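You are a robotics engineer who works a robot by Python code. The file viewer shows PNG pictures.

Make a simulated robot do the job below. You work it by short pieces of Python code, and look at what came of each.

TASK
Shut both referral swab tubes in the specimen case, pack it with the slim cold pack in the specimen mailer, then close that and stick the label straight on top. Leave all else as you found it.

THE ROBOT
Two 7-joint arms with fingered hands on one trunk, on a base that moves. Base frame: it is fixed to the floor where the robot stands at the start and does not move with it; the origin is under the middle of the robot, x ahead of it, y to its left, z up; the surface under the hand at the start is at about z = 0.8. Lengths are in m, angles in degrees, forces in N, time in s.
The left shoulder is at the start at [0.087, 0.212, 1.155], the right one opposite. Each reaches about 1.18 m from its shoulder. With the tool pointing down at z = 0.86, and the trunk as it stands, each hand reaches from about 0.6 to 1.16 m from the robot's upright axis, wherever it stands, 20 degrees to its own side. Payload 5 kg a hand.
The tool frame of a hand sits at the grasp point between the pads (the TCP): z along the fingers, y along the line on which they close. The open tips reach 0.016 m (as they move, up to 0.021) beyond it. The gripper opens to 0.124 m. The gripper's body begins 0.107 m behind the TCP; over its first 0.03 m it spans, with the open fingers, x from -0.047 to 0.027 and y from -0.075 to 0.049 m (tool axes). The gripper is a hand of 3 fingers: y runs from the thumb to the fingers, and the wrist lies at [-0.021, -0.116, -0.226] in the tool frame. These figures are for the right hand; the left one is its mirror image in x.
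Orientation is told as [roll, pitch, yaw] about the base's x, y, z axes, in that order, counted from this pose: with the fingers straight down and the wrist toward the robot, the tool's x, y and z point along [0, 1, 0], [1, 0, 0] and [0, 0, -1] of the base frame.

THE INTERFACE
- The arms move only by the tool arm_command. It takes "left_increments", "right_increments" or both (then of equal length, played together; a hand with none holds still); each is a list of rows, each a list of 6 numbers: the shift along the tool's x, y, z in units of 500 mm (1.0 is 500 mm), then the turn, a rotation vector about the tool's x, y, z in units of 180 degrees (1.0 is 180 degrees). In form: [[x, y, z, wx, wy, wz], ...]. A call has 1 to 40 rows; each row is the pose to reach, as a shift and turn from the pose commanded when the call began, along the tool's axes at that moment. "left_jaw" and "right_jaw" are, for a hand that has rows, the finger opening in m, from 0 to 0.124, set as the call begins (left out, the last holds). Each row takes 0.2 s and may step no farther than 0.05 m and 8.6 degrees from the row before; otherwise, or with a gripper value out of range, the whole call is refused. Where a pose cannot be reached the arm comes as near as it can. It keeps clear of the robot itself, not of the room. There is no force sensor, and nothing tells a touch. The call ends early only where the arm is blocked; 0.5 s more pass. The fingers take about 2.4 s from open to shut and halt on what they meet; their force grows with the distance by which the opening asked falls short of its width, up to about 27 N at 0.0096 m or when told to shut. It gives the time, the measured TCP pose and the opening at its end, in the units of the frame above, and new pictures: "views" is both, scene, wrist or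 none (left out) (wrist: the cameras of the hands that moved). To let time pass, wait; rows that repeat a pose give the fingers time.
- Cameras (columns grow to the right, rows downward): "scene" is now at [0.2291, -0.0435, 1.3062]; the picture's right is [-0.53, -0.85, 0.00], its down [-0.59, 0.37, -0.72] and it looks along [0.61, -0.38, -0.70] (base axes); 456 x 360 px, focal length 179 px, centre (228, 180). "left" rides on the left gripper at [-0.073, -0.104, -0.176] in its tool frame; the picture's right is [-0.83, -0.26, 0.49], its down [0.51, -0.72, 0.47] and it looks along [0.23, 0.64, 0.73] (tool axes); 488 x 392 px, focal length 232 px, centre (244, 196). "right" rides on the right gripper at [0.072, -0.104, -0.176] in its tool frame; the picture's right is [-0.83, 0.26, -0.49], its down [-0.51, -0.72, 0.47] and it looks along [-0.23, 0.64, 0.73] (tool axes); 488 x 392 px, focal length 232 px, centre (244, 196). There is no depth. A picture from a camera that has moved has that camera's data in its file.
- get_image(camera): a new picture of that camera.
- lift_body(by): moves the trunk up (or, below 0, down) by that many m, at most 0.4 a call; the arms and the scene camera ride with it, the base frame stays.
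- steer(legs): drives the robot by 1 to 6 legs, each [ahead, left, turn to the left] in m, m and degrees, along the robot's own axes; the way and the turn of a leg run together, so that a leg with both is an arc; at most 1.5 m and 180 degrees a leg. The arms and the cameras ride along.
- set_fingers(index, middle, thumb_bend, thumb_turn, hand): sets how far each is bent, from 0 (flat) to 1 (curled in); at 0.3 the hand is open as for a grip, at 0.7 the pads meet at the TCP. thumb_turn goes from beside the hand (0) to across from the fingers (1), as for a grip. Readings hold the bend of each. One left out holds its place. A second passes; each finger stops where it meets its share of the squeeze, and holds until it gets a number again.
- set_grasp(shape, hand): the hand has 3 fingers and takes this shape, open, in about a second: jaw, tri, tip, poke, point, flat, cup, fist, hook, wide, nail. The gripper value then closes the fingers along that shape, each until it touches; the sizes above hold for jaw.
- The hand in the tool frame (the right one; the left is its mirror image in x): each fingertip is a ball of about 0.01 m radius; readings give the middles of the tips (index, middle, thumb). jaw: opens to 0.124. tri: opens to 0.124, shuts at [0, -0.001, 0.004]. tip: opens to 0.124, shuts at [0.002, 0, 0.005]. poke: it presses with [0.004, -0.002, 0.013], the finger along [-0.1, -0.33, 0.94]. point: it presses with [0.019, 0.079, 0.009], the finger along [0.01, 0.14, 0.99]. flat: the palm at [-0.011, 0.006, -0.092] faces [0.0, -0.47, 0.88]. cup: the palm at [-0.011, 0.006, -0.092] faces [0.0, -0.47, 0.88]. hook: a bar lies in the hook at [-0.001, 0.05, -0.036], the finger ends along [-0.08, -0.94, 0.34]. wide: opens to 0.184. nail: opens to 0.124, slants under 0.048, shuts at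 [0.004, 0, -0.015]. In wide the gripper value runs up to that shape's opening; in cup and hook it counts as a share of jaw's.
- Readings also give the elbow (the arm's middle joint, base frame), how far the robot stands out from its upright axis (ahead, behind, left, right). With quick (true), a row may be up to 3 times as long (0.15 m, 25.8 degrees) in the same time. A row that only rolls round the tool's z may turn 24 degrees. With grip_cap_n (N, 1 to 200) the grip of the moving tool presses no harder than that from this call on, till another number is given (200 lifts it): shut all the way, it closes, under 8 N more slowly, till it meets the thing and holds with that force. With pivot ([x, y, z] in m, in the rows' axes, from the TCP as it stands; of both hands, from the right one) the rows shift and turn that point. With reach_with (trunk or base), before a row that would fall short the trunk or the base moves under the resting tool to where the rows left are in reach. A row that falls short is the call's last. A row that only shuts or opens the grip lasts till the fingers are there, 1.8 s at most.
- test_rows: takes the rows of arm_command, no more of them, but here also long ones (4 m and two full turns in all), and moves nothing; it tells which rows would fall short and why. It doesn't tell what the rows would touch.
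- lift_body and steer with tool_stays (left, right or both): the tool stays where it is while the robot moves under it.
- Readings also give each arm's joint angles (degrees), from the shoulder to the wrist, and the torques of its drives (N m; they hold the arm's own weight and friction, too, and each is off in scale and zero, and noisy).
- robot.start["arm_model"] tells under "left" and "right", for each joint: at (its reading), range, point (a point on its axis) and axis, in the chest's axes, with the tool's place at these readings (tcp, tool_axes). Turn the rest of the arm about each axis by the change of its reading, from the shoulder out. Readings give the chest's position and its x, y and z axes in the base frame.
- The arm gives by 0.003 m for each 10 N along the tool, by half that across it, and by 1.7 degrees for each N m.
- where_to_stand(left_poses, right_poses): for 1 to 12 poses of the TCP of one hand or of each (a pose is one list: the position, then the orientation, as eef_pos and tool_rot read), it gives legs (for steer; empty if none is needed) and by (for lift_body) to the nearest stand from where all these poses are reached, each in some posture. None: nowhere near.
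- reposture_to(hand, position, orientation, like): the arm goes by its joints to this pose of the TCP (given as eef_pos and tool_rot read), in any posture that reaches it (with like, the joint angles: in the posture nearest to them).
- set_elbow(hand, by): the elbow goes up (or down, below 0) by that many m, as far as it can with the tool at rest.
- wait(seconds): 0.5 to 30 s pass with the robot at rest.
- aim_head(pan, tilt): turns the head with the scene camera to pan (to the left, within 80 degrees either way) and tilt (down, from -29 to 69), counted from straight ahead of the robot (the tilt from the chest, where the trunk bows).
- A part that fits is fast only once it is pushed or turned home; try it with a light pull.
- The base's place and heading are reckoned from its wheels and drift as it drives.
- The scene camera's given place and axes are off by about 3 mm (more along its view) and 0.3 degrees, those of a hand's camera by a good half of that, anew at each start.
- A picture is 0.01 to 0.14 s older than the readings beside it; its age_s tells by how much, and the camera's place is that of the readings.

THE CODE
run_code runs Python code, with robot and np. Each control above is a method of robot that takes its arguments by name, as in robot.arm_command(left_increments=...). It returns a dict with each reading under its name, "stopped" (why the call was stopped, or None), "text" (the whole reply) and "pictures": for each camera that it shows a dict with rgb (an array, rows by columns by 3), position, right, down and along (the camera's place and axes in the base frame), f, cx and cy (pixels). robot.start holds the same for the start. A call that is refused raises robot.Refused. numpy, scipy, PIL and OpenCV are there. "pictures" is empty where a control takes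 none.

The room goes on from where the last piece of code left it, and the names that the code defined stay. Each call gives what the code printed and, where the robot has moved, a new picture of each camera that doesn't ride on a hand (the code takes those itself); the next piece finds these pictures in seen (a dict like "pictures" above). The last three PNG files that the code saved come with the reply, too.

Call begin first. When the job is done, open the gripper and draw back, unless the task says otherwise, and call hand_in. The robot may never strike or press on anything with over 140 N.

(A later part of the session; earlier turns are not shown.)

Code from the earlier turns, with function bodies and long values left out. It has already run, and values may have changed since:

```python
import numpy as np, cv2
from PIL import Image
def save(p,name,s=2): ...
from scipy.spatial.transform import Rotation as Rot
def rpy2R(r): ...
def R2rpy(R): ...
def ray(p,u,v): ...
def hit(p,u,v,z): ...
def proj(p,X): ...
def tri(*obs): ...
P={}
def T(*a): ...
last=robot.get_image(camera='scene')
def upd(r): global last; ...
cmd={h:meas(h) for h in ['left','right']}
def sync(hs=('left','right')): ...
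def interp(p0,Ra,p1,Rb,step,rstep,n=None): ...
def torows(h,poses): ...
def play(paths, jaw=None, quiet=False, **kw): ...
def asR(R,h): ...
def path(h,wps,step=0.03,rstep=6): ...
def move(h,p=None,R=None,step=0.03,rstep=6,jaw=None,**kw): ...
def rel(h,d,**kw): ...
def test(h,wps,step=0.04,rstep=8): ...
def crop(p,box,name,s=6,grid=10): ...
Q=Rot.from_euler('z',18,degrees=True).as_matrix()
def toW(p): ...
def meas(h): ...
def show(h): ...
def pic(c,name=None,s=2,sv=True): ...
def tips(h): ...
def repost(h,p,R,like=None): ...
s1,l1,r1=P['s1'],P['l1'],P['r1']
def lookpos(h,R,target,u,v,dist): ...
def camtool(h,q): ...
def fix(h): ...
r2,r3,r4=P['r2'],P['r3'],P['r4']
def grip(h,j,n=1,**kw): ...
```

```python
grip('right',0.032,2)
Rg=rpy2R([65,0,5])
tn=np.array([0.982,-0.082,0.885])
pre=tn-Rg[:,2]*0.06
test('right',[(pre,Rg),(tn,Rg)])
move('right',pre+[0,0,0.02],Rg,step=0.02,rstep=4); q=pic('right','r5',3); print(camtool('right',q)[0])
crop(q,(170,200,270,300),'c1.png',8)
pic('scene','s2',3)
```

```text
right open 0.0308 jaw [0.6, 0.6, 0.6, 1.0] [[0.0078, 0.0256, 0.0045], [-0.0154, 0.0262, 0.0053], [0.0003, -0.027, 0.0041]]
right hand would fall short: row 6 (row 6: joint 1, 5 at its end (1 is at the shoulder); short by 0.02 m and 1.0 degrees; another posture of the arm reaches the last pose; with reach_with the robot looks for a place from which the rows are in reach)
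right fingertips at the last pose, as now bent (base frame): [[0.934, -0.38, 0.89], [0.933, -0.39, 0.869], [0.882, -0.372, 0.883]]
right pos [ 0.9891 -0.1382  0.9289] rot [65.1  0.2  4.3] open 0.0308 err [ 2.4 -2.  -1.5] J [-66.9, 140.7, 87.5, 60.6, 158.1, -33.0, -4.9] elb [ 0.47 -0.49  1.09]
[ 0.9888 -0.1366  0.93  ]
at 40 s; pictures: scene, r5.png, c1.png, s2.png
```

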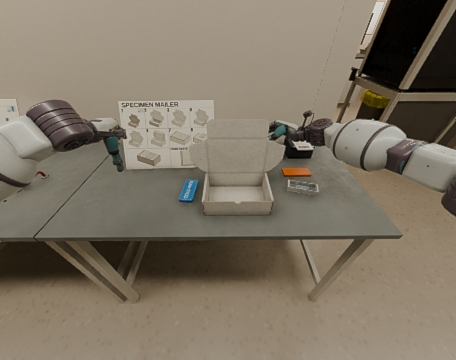

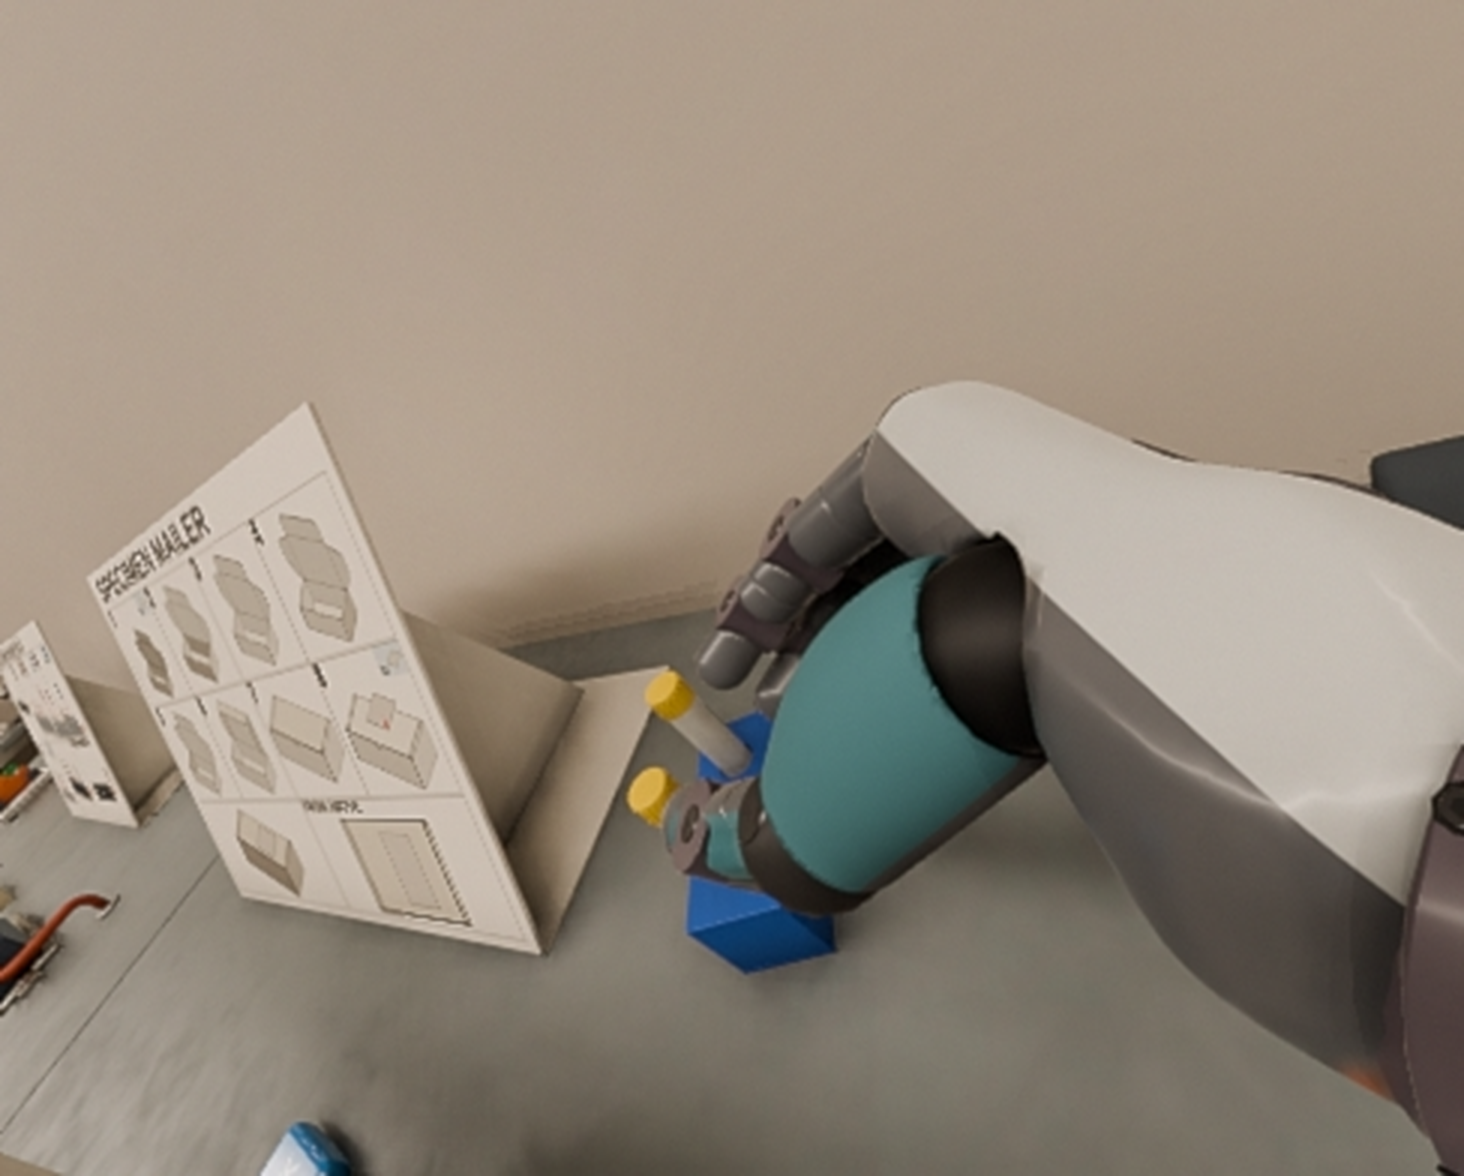

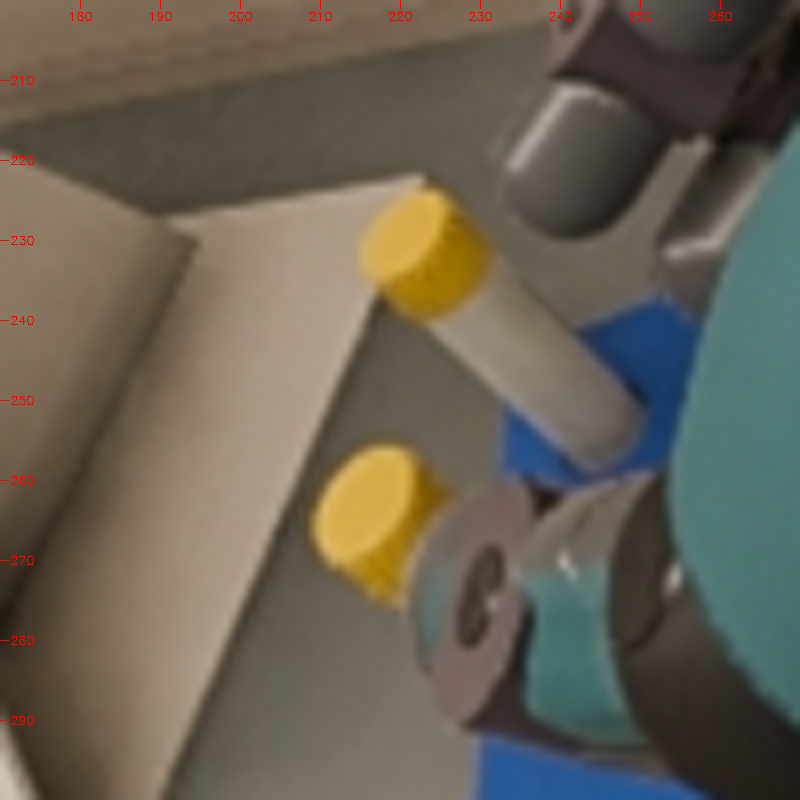

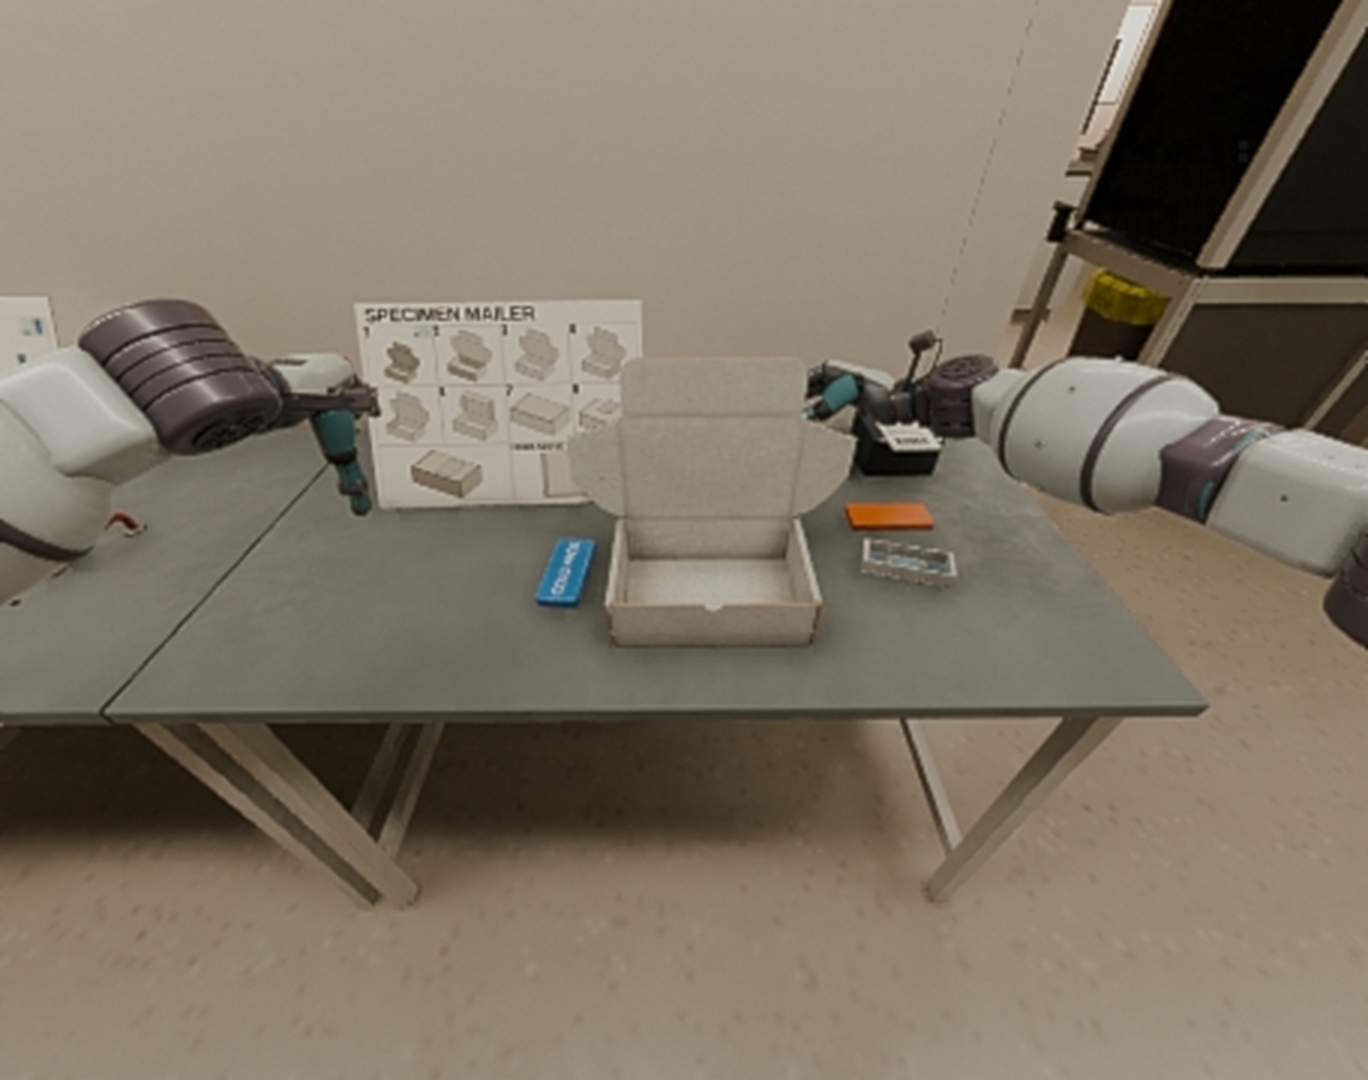

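```python
from scipy.optimize import least_squares
AM=robot.start['arm_model']
def chest():
    return Q@np.array(last['chest position']),Q@np.array(last['chest axes']).T
def fk(h,q,ch=None,allp=False):
    m=AM[h]; cp,cR=ch or chest()
    R=np.eye(3);t=np.zeros(3);pts=[]
    for i in range(7):
        a=np.array(m['axis'][i]);a/=np.linalg.norm(a);pt=np.array(m['point'][i])
        pts.append(cp+cR@(R@pt+t))
        Ri=Rot.from_rotvec(a*np.radians(q[i]-m['at'][i])).as_matrix()
        t=t+R@(pt-Ri@pt);R=R@Ri
    p=cp+cR@(R@np.array(m['tcp'])+t);Rt=cR@R@np.array(m['tool_axes']).T
    return (p,Rt,np.array(pts)) if allp else (p,Rt)
def ik(h,p,R,q0,w=0.0005,ch=None,mg=3):
    R=asR(R,h);lo,hi=np.array(AM[h]['range']).T;lo=lo+mg;hi=hi-mg
    q0=np.clip(q0,lo+.1,hi-.1); ch=ch or chest()
    def f(q):
        a,B=fk(h,q,ch);return np.r_[(a-p)*100,Rot.from_matrix(B@R.T).as_rotvec()*30,w*(q-q0)]
    s=least_squares(f,q0,bounds=(lo,hi),max_nfev=60);return s.x,np.linalg.norm(s.fun[:6])
def sols(h,p,R,n=30,ch=None):
    lo,hi=np.array(AM[h]['range']).T;out=[];rs=np.random.RandomState(0)
    for i in range(n):
        q,e=ik(h,np.array(p),R,lo+(hi-lo)*rs.rand(7),ch=ch)
        if e<0.05 and all(np.abs(q-o).max()>15 for o in out): out.append(q)
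    out.sort(key=lambda q:-np.minimum(q-lo,hi-q).min())
    for q in out:
        pts=fk(h,q,ch,allp=True)[2];print(np.round(q),'mg',round(np.minimum(q-lo,hi-q).min()),'elb',np.round(pts[3],2),'wr',np.round(pts[5],2))
    return out
for h in ['left','right']:
    p,R=fk(h,last[h+'_joint angles']);print(p,R2rpy(R),meas(h)[0])
print(chest())
S=sols('right',tn,Rg)
```

```text
[0.7942 0.3797 0.9817] [  0.0709 -19.9306  14.9692] [0.7953 0.3783 0.9808]
[ 0.9879 -0.1385  0.9307] [65.0118  0.1972  4.4554] [ 0.9891 -0.1382  0.9289]
(array([ 0.069 , -0.0005,  1.1693]), array([[ 0.843 , -0.0008,  0.538 ],
       [ 0.0006,  1.    ,  0.0004],
       [-0.538 ,  0.0001,  0.8429]]))
[ 87.  27. -40.  61. 100. -47.  17.] mg 50 elb [ 0.46 -0.41  0.92] wr [ 0.89 -0.3   0.96]
[ 97.  34. -66.  61. 126. -35.  10.] mg 38 elb [ 0.47 -0.45  0.99] wr [ 0.89 -0.3   0.96]
[ 80.  13. -10.  61.  73. -64.  16.] mg 36 elb [ 0.45 -0.31  0.87] wr [ 0.89 -0.3   0.96]
[ 80.   0.  13.  61.  54. -76.   9.] mg 23 elb [ 0.46 -0.22  0.86] wr [ 0.89 -0.3   0.96]
[ 129.   29. -135.   61.   44.   32.  135.] mg 12 elb [ 0.52 -0.42  1.18] wr [ 0.89 -0.3   0.96]
[  86.   26.  -37.   61.  -83.   48. -163.] mg 9 elb [ 0.45 -0.4   0.92] wr [ 0.89 -0.3   0.96]
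[  79.   12.   -7.   61. -109.   65. -165.] mg 7 elb [ 0.45 -0.3   0.86] wr [ 0.89 -0.3   0.96]
[113.  36. -98.  61. -13.  28. 168.] mg 4 elb [ 0.49 -0.46  1.08] wr [ 0.89 -0.3   0.96]
[ 122.   33. -118.   61. -161.  -28.  -32.] mg 3 elb [ 0.5  -0.45  1.14] wr [ 0.89 -0.3   0.96]
[  96.   33.  -63.   61.  -58.   37. -169.] mg 3 elb [ 0.47 -0.45  0.98] wr [ 0.89 -0.3   0.96]
[  79.    3.    8.   61. -122.   74. -169.] mg 3 elb [ 0.46 -0.24  0.86] wr [ 0.89 -0.3   0.96]
[132. -11. 144.  61. 126.  75. 130.] mg 3 elb [ 0.56 -0.14  1.21] wr [ 0.89 -0.3   0.96]
[122. -20. 117.  61. 147.  85. 140.] mg 3 elb [ 0.55 -0.08  1.13] wr [ 0.89 -0.3   0.96]
[ 96. -20.  63.  61.  10. -91. -14.] mg 3 elb [ 0.5  -0.08  0.97] wr [ 0.89 -0.3   0.96]
at 40 s; pictures: none, as the robot has not moved
```

```python
r5=P['r5']
tN=T((r4,150.5,237.3),(r5,215.7,262.7),(r1,270/2,211/2));tF=T((r4,157.2,212),(r5,220.5,229.5),(r1,278/2,185/2))
print('flap');T((s1,854/3,435/3),(r1,302/2,311/2));T((s1,850/3,468/3),(r1,293/2,346/2));T((s1,806/3,416/3),(r1,232/2,240/2))
print(hit(r3,234/2,454/2,0.97),hit(r3,190/2,475/2,1.0))
Rp=rpy2R([-10,0,-15.8]);pp=np.array([0.79,-0.275,0.836])
q,e=ik('right',pp,Rp,[110,40,-90,61,140,-30,10]);print(q,e,fk('right',q,allp=True)[2][3])
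move('right',[0.95,-0.28,1.02],[45,0,0],step=0.03)
move('right',[0.75,-0.55,1.12],[20,0,0])
S=sols('right',[0.75,-0.55,1.12],[20,0,0])
```

```text
[ 0.9833 -0.0801  0.9042] [array([0.3, 0.4]), array([0.2, 0.6]), array([-0. , -0.6])]
[ 1.0296 -0.0631  0.9044] [array([0.2, 0.7]), array([0.1, 0.2]), array([ 0.1, -0.6])]
flap
[ 0.8033 -0.2003  1.0023] [array([0.5, 0.5]), array([-0.3, -1.5])]
[ 0.7979 -0.2034  0.9599] [array([0.6, 0.7]), array([-0.4, -1.8])]
[ 0.8028 -0.138   1.0298] [array([-0.2, -0.2]), array([0.1, 0.7])]
[ 0.8111 -0.205   0.97  ] [ 0.8069 -0.2029  1.    ]
[ 122.213    51.5117 -101.4746  107.0422   47.3576  -78.0148   76.5193] 0.00011463316933067818 [ 0.4116 -0.5645  1.1494]
right pos [ 0.9489 -0.2823  1.0199] rot [45.4  0.3 -0.3] open 0.0308 err [-1.1 -2.3 -0.1] J [-43.6, 129.1, 66.4, 72.3, 140.5, -33.9, 11.8] elb [ 0.41 -0.56  1.22]
right pos [ 0.7511 -0.5526  1.1211] rot [20.3  0.4 -0.3] open 0.0308 err [ 1.1 -2.6  1.1] J [-11.6, 103.7, 53.6, 86.0, 112.5, -60.3, 11.8] elb [ 0.2  -0.67  1.25]
[-28. 102.  75.  87. 107. -64.  14.] mg 38 elb [ 0.21 -0.67  1.22] wr [ 0.63 -0.65  1.32]
[  9. 112.  22.  87. 127. -50.   6.] mg 35 elb [ 0.19 -0.65  1.32] wr [ 0.63 -0.65  1.32]
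[ 85.  64. -13.  87.  80. -90.  15.] mg 25 elb [ 0.28 -0.64  1.06] wr [ 0.63 -0.65  1.32]
[147.  -3.  99.  87. 105.  95. 106.] mg 20 elb [ 0.53 -0.22  1.35] wr [ 0.63 -0.65  1.32]
[ 14. 136. -10.  87.  -2.  38. 152.] mg 11 elb [ 0.23 -0.55  1.47] wr [ 0.63 -0.65  1.32]
[-56. 102. 109.  87. 100. -70.  15.] mg 10 elb [ 0.22 -0.67  1.17] wr [ 0.63 -0.65  1.32]
[  90.   70.  -25.   87.  -93.   83. -164.] mg 8 elb [ 0.26 -0.66  1.09] wr [ 0.63 -0.65  1.32]
[ 117.   78.  -63.   87.  -82.   72. -164.] mg 8 elb [ 0.22 -0.67  1.16] wr [ 0.63 -0.65  1.32]
[ 131.   -4.   81.   87.  -57. -110.  -67.] mg 5 elb [ 0.56 -0.22  1.24] wr [ 0.63 -0.65  1.32]
[129.  -3.  78.  87. 126. 112. 115.] mg 3 elb [ 0.56 -0.22  1.23] wr [ 0.63 -0.65  1.32]
[  83.   50.    4.   87. -115.  104. -169.] mg 3 elb [ 0.35 -0.58  0.99] wr [ 0.63 -0.65  1.32]
[  -4.  105.   44.   87.  -65.   58. -169.] mg 3 elb [ 0.2  -0.67  1.26] wr [ 0.63 -0.65  1.32]
[ 11. 144. -18.  87.  18.  39. 137.] mg 3 elb [ 0.26 -0.5   1.5 ] wr [ 0.63 -0.65  1.32]
[167.   5. 124.  87.  82.  72. 105.] mg 3 elb [ 0.44 -0.28  1.48] wr [ 0.63 -0.65  1.32]
[  85.   42.   13.   87.   54. -112.    6.] mg 3 elb [ 0.39 -0.54  0.97] wr [ 0.63 -0.65  1.32]
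at 46 s; pictures: scene
```

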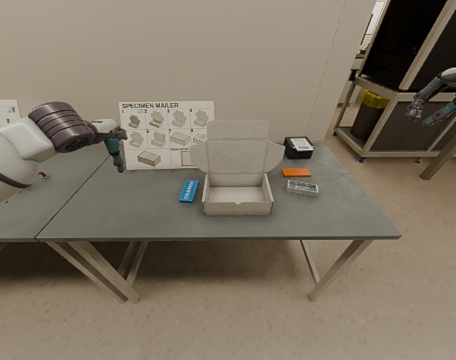

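```python
q,e=ik('right',np.array([0.75,-0.55,1.12]),[20,0,0],[115,78,-62,87,98,-72,16]);print(q,e)
repost('right',[0.75,-0.55,1.12],[20,0,0],like=q); fix('right')
tn=np.array([tN[0],tN[1],0.885])
test('right',[([0.95,-0.28,1.02],[45,0,0]),(tn-Rg[:,2]*0.06,Rg),(tn,Rg)])
print(last['chest position'],last['chest axes'])
```

```text
[115.6439  77.4565 -61.4766  86.8941  98.1267 -71.8806  15.7061] 4.852502133224291e-07
right pos [ 0.7516 -0.5515  1.1206] rot [20.1  0.2  0. ] open 0.0308 err [0. 0. 0.] J [113.5, 77.2, -59.3, 86.5, 97.8, -72.3, 15.5] elb [ 0.22 -0.67  1.16]
every row is in reach
right fingertips at the last pose, as now bent (base frame): [[0.939, -0.38, 0.891], [0.938, -0.39, 0.87], [0.888, -0.373, 0.884]]
[0.0654, -0.0216, 1.1748] [[0.8048, -0.2608, -0.5332], [0.3084, 0.9513, 0.0001], [0.5072, -0.1645, 0.846]]
at 54 s; pictures: scene
```

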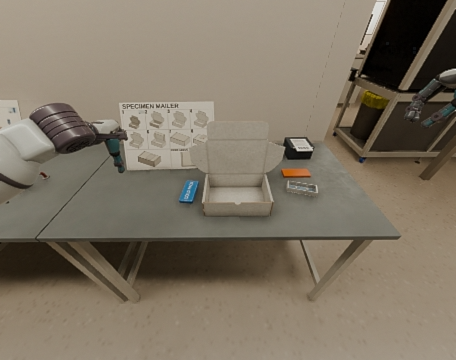

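```python
def goto(h,p,R=None,tol=0.0007,step=0.02,rstep=5,it=2,**kw):
    R=asR(R,h);p=np.array(p,float)
    r=move(h,p,R,step=step,rstep=rstep,quiet=True,**kw)
    if r['stopped']: show(h); return r
    for i in range(it):
        fix(h)
        e=np.linalg.norm(cmd[h][0]-p);ea=np.degrees(Rot.from_matrix(cmd[h][1].T@R).magnitude())
        if e<tol and ea<0.4: break
        if e>0.008: print('big err',cmd[h][0]-p); break
        move(h,p,R,step=step,quiet=True)
    show(h); return r
def over(q,pts,name,box=None,s=6,col=(0,255,0)):
    if box is None: box=(0,0,q['rgb'].shape[1],q['rgb'].shape[0])
    crop(q,box,name,s,grid=10 if s>=5 else 50)
    im=np.array(Image.open(name))
    for pl in pts:
        uv=(np.atleast_2d(proj(q,np.array(pl)))-box[:2])*s
        if len(uv)==1: cv2.circle(im,tuple(int(x) for x in uv[0]),3,col,1)
        else: cv2.polylines(im,[uv.astype(np.int32)],False,col,1)
    Image.fromarray(im).save(name)
ah=Rg[:,2].copy();ah[2]=0;ah/=np.linalg.norm(ah)
g=np.array([tN[0],tN[1],0.882])+ah*0.002
move('right',[0.95,-0.28,1.02],[45,0,0])
goto('right',g-Rg[:,2]*0.06,Rg)
goto('right',g-ah*0.025,Rg,step=0.01)
q=pic('right','r6',2); over(q,[[tN],[tF]],'c1.png',(180,190,290,300),8)
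```

```text
right pos [ 0.9539 -0.285   1.0184] rot [44.6 -0.2  0.1] open 0.0308 err [ 3.9 -5.  -1.6] J [107.7, 49.8, -63.7, 71.0, 102.7, -51.3, 26.0] elb [ 0.41 -0.56  1.09]
right pos [ 0.9876 -0.1345  0.9062] rot [64.7  0.2  4.8] open 0.0308 err [-0.3 -2.2 -1.2] J [94.5, 34.5, -56.3, 59.0, 119.1, -43.1, 10.8] elb [ 0.46 -0.46  0.99]
right pos [ 0.9847 -0.1061  0.8808] rot [65.2  0.2  4.8] open 0.0308 err [-0.6 -3.1 -1.2] J [92.4, 32.5, -55.9, 59.3, 118.1, -40.8, 10.4] elb [ 0.46 -0.44  0.97]
at 63 s; pictures: scene, r6.png, c1.png
```

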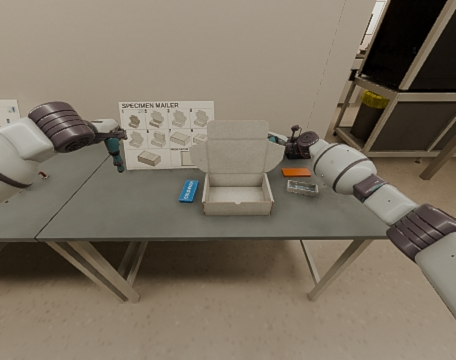

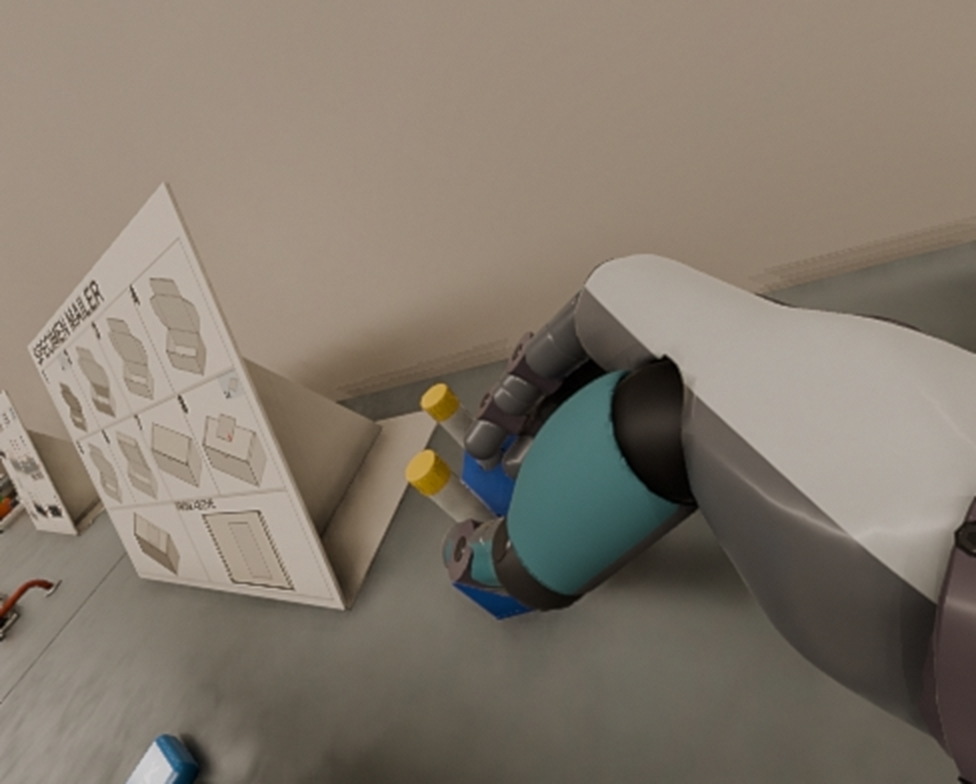

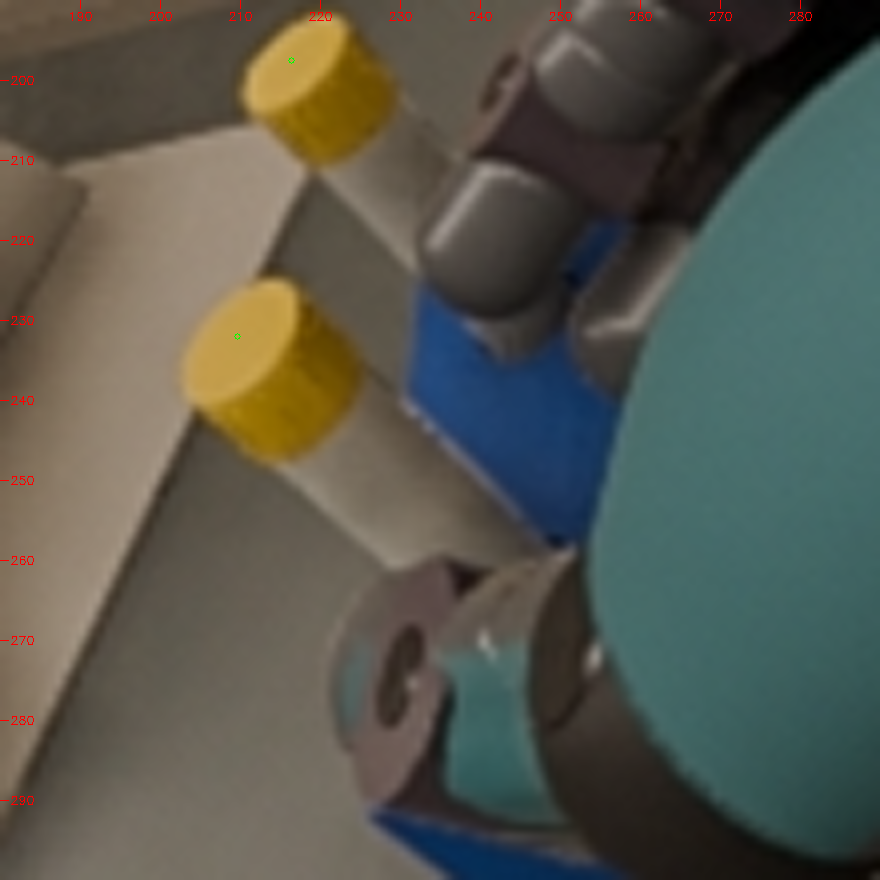

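```python
goto('right',g,Rg,step=0.006)
qa=pic('right','r7',sv=False)
grip('right',0.0,3,grip_cap_n=12)
q=pic('right','r8',sv=False); over(qa,[[tN],[tF]],'c1.png',(180,190,290,300),8);over(q,[[tN],[tF]],'c2.png',(180,190,290,300),8);show('right')
```

```text
right pos [ 0.983  -0.0784  0.8819] rot [64.6  0.2  4.9] open 0.0308 err [-0.1 -0.2 -0.1] J [92.8, 31.5, -57.2, 60.9, 115.6, -38.8, 13.4] elb [ 0.46 -0.43  0.97]
right open 0.0083 jaw [0.71, 0.68, 0.66, 1.0] [[0.0087, 0.007, 0.0037], [-0.0164, 0.0138, 0.0058], [0.0003, -0.0155, 0.0037]]
right pos [ 0.9832 -0.0788  0.882 ] rot [64.6  0.2  4.8] open 0.0083 err [ 0.1 -0.7  0. ] J [92.9, 31.5, -57.2, 60.8, 115.6, -38.9, 13.3] elb [ 0.46 -0.43  0.97]
at 67 s; pictures: scene, c1.png, c2.png
```

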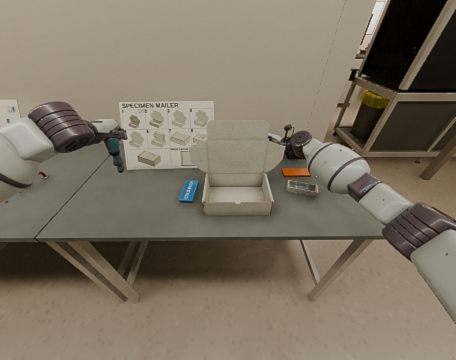

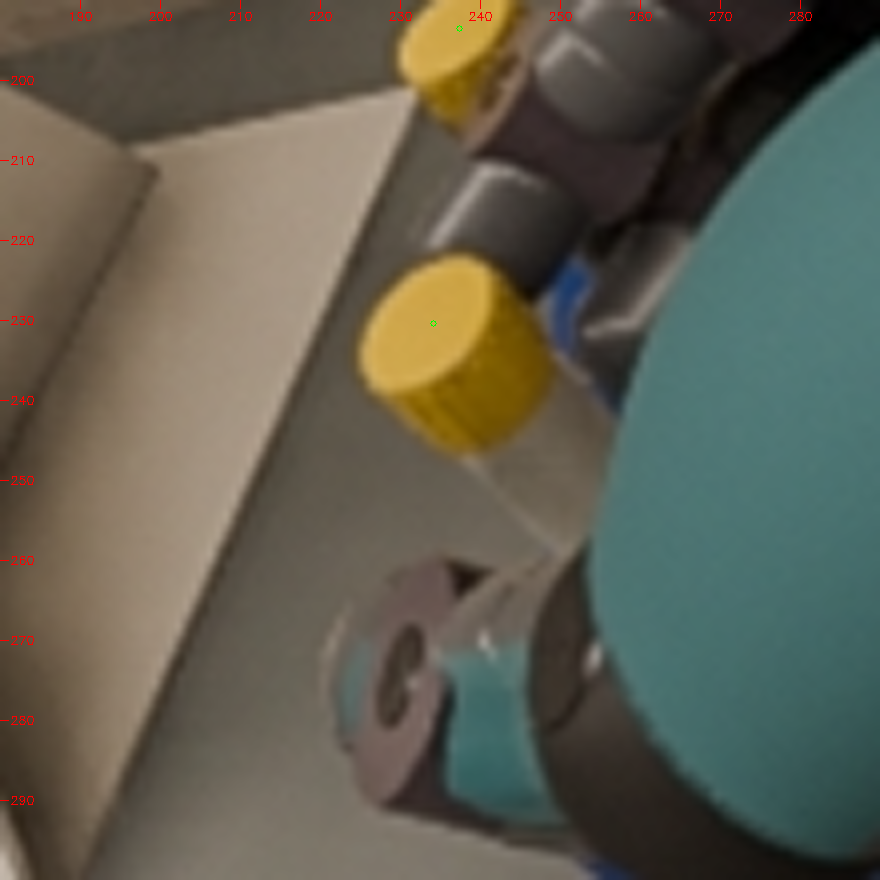

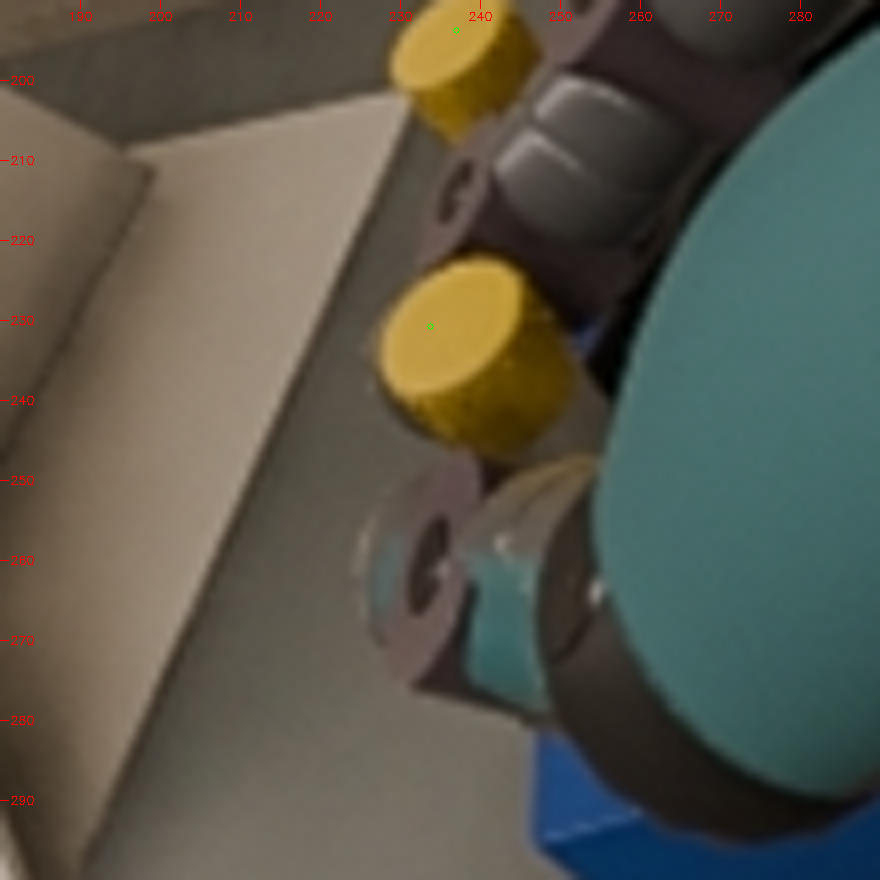

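```python
rel('right',[0,0,0.02],step=0.004)
q=pic('right','r9',sv=False); rk=[[0.9518,-0.0713,0.848],[0.9674,-0.1105,0.848],[0.9682,-0.1099,0.8],[0.9530,-0.0695,0.8],[0.9518,-0.0713,0.848]]
over(q,[[tN+[0,0,0.02]],[tF],rk],'c1.png',(180,190,310,340),6);print(last['right_fingertips'])
```

```text
right pos [ 0.9834 -0.0805  0.902 ] rot [64.6  0.2  4.9] open 0.008 err [ 0.3 -2.4  0. ] J [94.0, 32.2, -57.3, 62.1, 114.7, -39.2, 15.6] elb [ 0.46 -0.44  0.98]
[[0.0087, 0.007, 0.0037], [-0.0164, 0.0138, 0.0058], [0.0003, -0.0155, 0.0037]]
at 69 s; pictures: scene, c1.png
```

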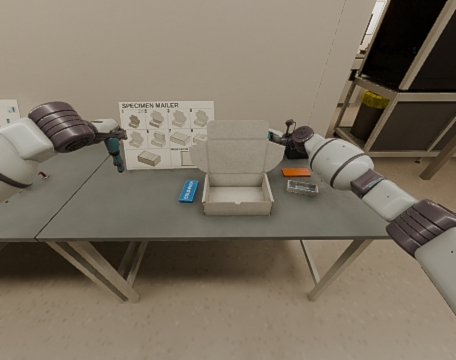

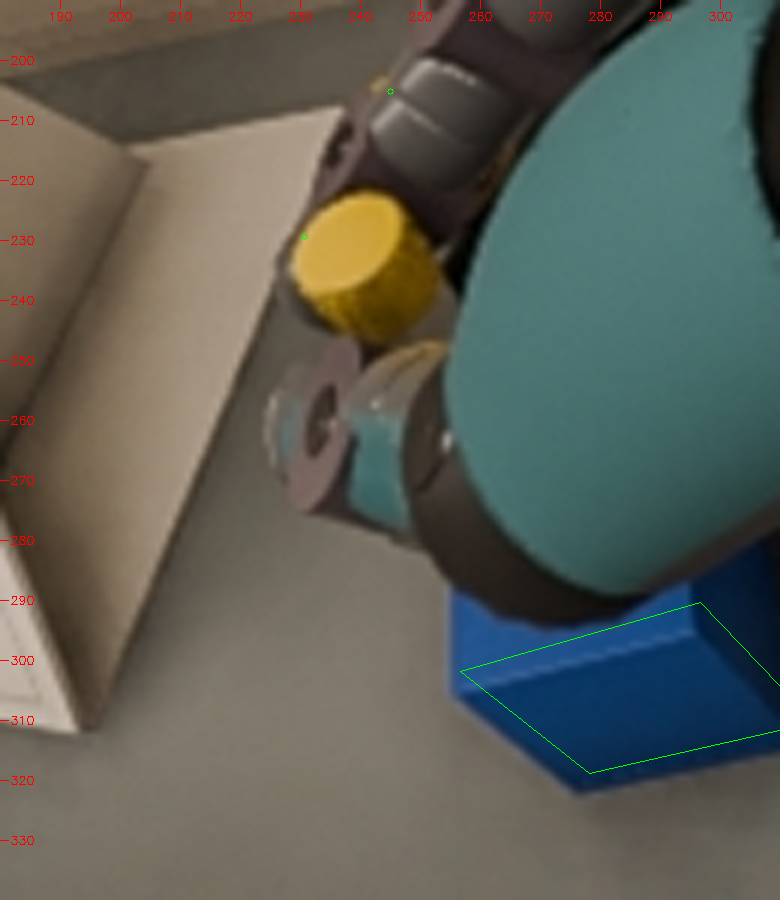

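```python
rel('right',[0,0,0.05],step=0.006)
q=pic('right','r10',2)
move('right',[0.95,-0.30,0.99],[55,0,0],step=0.02)
move('right',[0.79,-0.36,0.95],[-10,0,-15.8],step=0.02,rstep=5)
fix('right')
q=pic('right','r11',2)
s=pic('scene','s3',sv=False); crop(s,(270,110,350,210),'c1.png',10);print(last['right_fingertips'])
```

```text
right pos [ 0.9837 -0.0777  0.9526] rot [64.6  0.2  4.8] open 0.0002 err [0.6 0.4 0.6] J [98.0, 33.8, -59.6, 64.5, 114.2, -39.5, 20.7] elb [ 0.47 -0.45  1.01]
right pos [ 0.9486 -0.3003  0.9896] rot [54.9  0.2 -0.1] open 0.0002 err [-1.4 -0.3 -0.4] J [99.7, 50.1, -57.4, 68.1, 113.3, -48.8, 18.6] elb [ 0.39 -0.56  1.05]
right pos [ 0.7905 -0.3607  0.949 ] rot [-10.3  -0.2 -16.2] open 0.0002 err [ 0.5 -0.7 -1. ] J [118.0, 59.9, -83.0, 106.9, 51.6, -84.5, 60.1] elb [ 0.35 -0.61  1.15]
[[0.0075, 0.006, 0.0049], [-0.016, 0.0037, 0.0037], [-0.0007, -0.0074, 0.003]]
at 77 s; pictures: scene, r10.png, r11.png, c1.png
```

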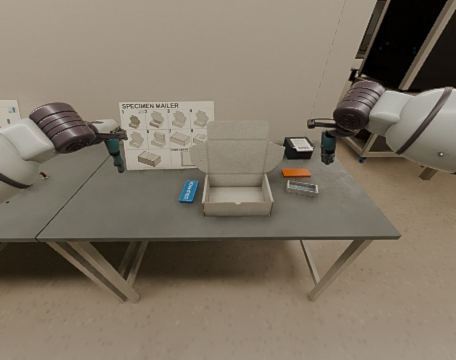

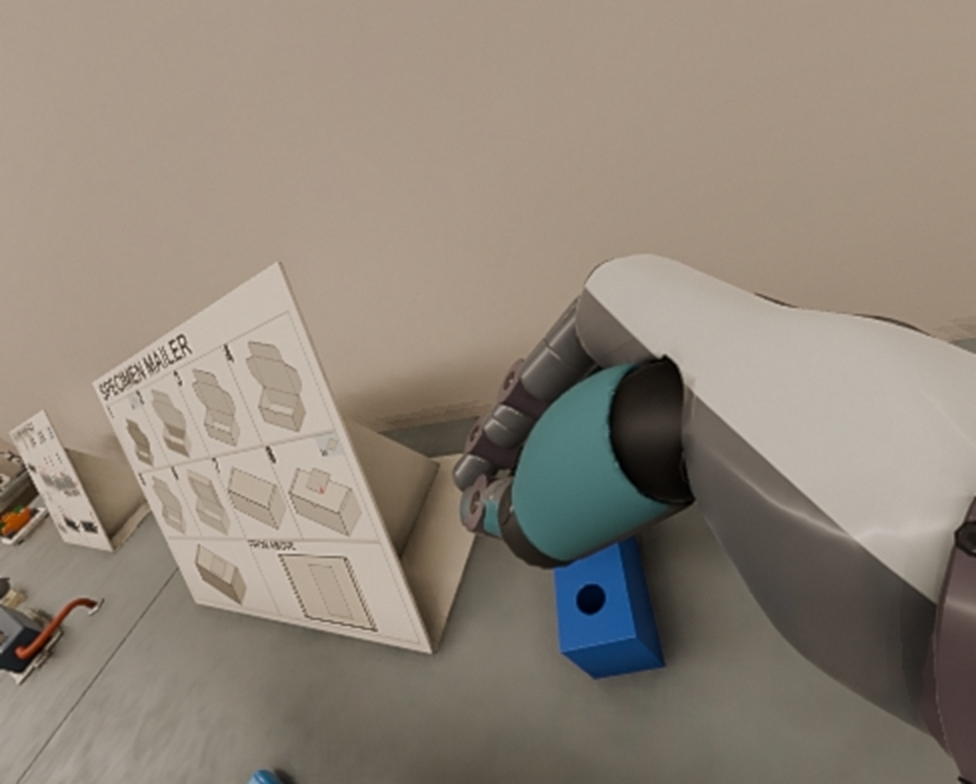

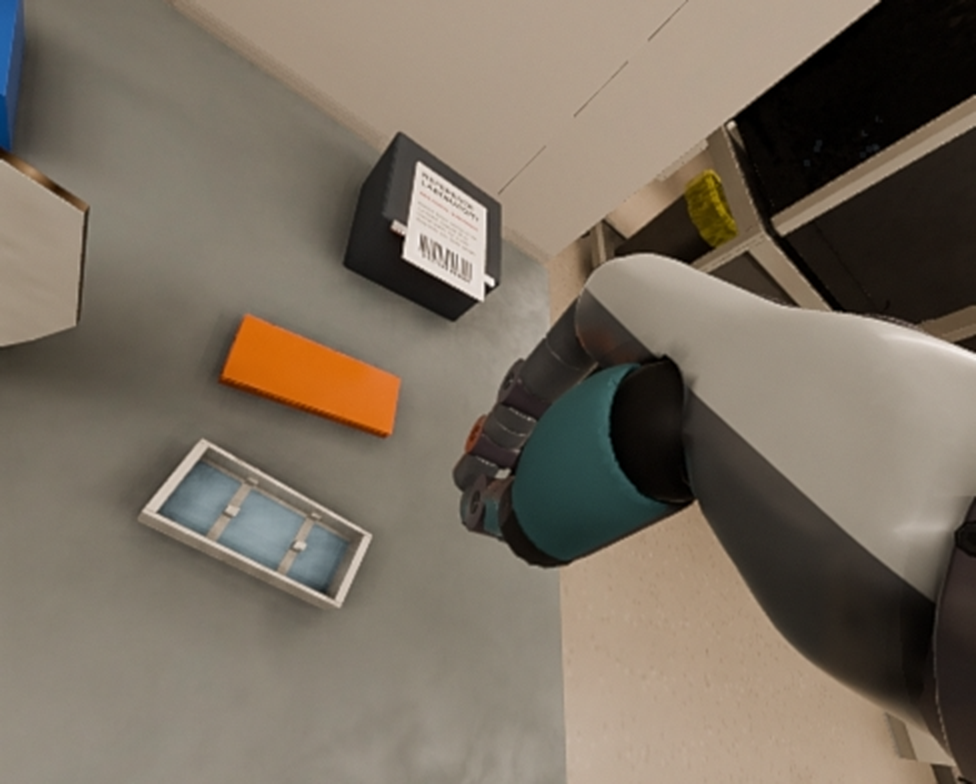

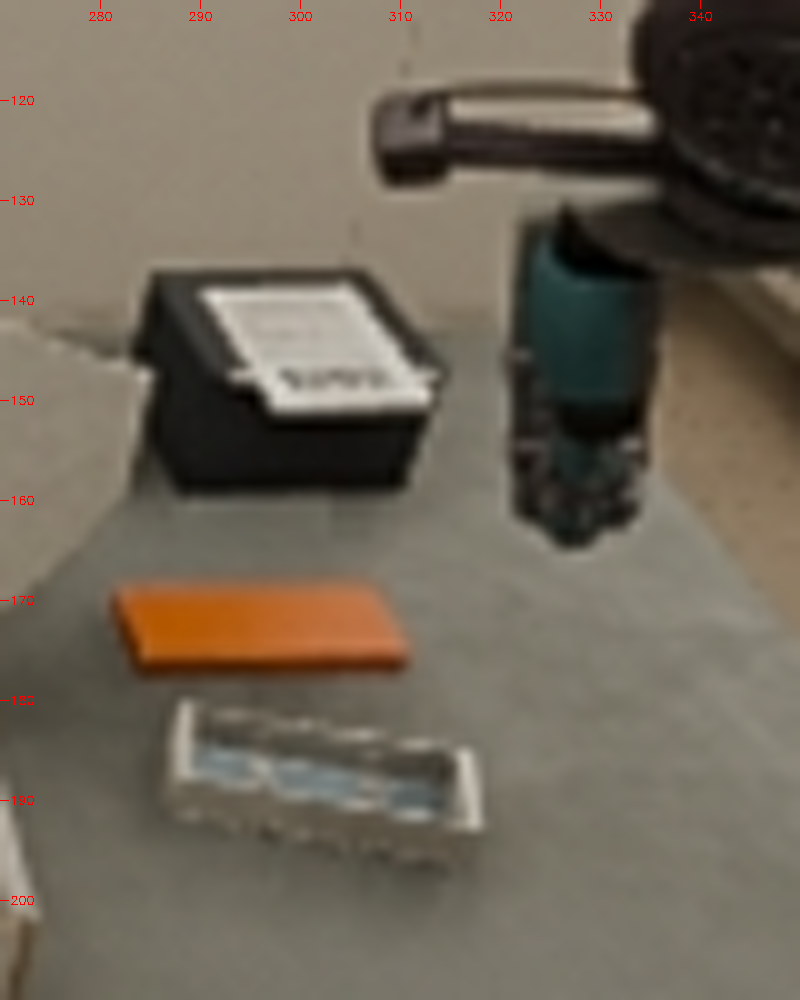

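```python
move('right',[0.85,-0.36,1.03],[10,10,0],step=0.03)
move('right',[0.98,-0.27,1.06],[35,15,0],step=0.03)
q=pic('right','r12',3)
```

```text
right pos [ 0.8472 -0.3606  1.0333] rot [10.  10.2  0.5] open 0.0002 err [-2.8 -0.6  3.3] J [119.3, 56.6, -73.3, 85.3, 82.1, -76.3, 31.8] elb [ 0.38 -0.59  1.16]
right pos [ 0.9795 -0.2703  1.0597] rot [34.9 15.4  0.2] open 0.0002 err [-0.5 -0.3 -0.3] J [118.2, 37.1, -65.8, 52.1, 96.0, -74.2, 27.9] elb [ 0.49 -0.47  1.16]
at 80 s; pictures: scene, r12.png
```

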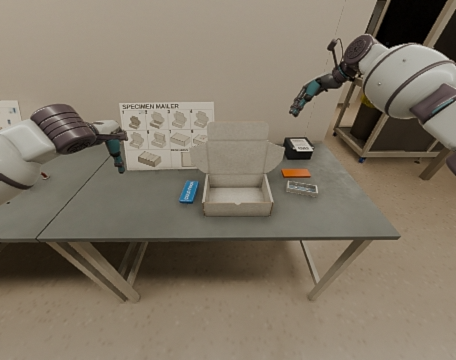

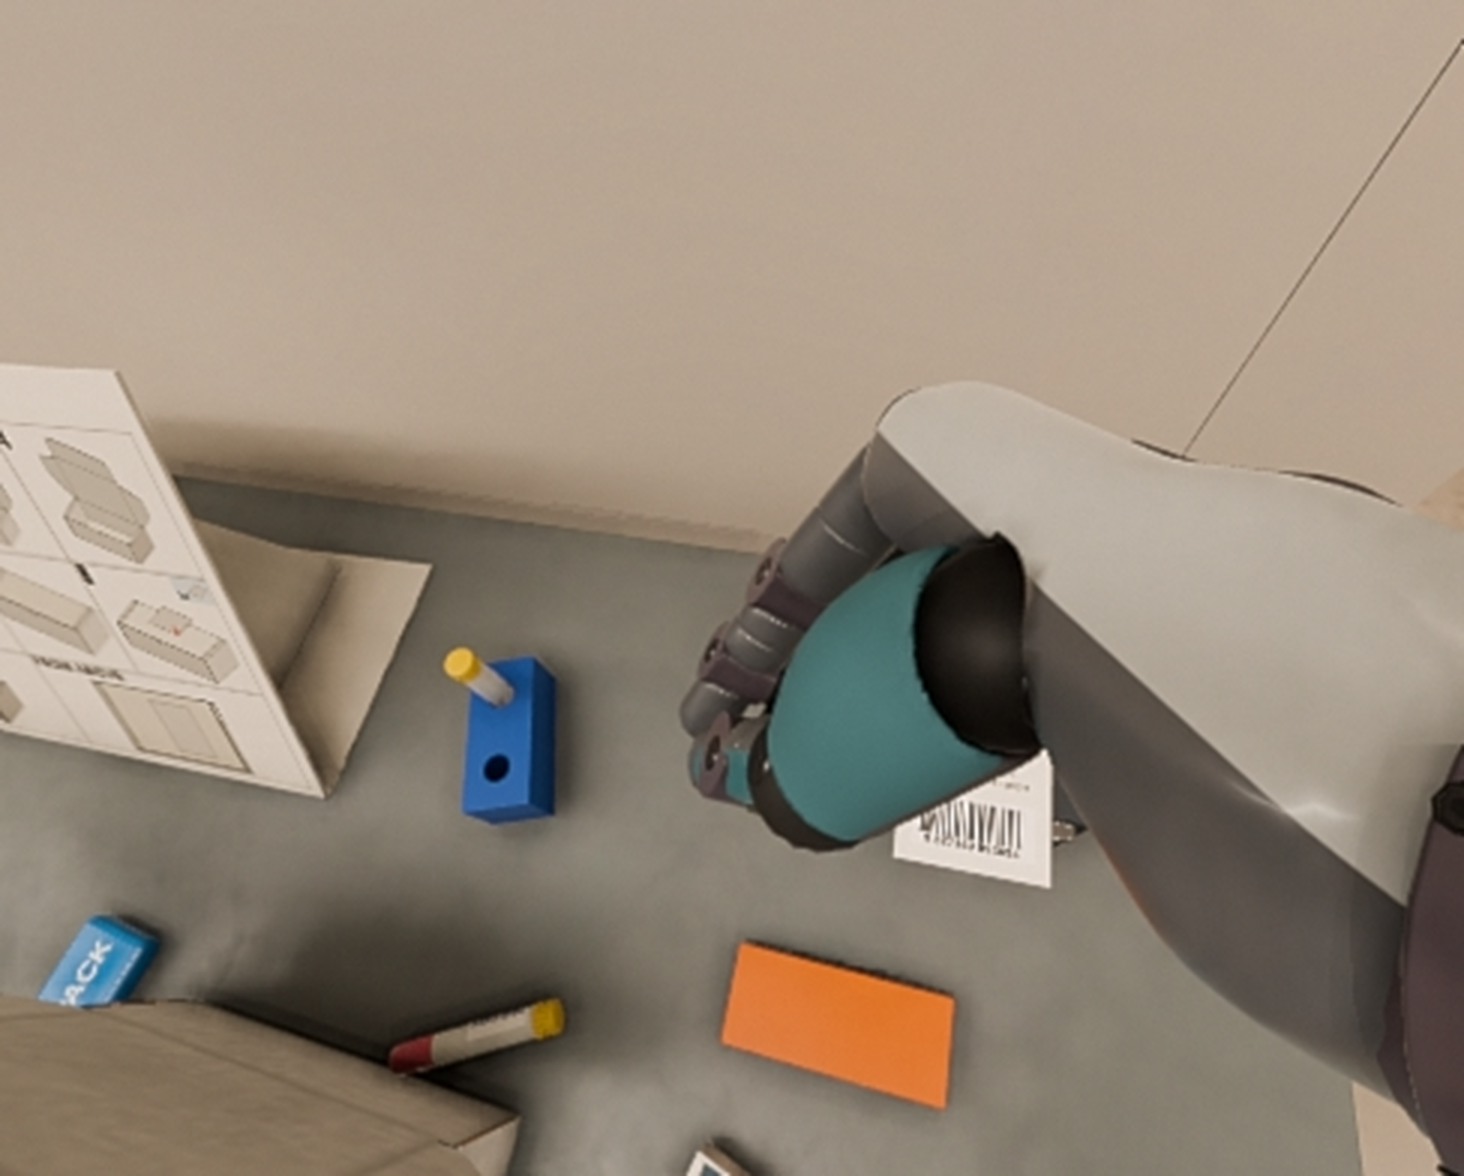

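```python
crop(P['r12'],(115,320,200,375),'c1.png',10)
move('right',[1.0,-0.22,0.97],[35,30,0],step=0.02)
q=pic('right','r13',3)
```

```text
right pos [ 0.9976 -0.2181  0.9704] rot [35.3 30.1  0.3] open 0.0002 err [-2.4  1.9  0.4] J [118.6, 21.1, -68.9, 25.4, 97.8, -82.4, 21.8] elb [ 0.54 -0.35  1.15]
at 82 s; pictures: scene, c1.png, r13.png
```

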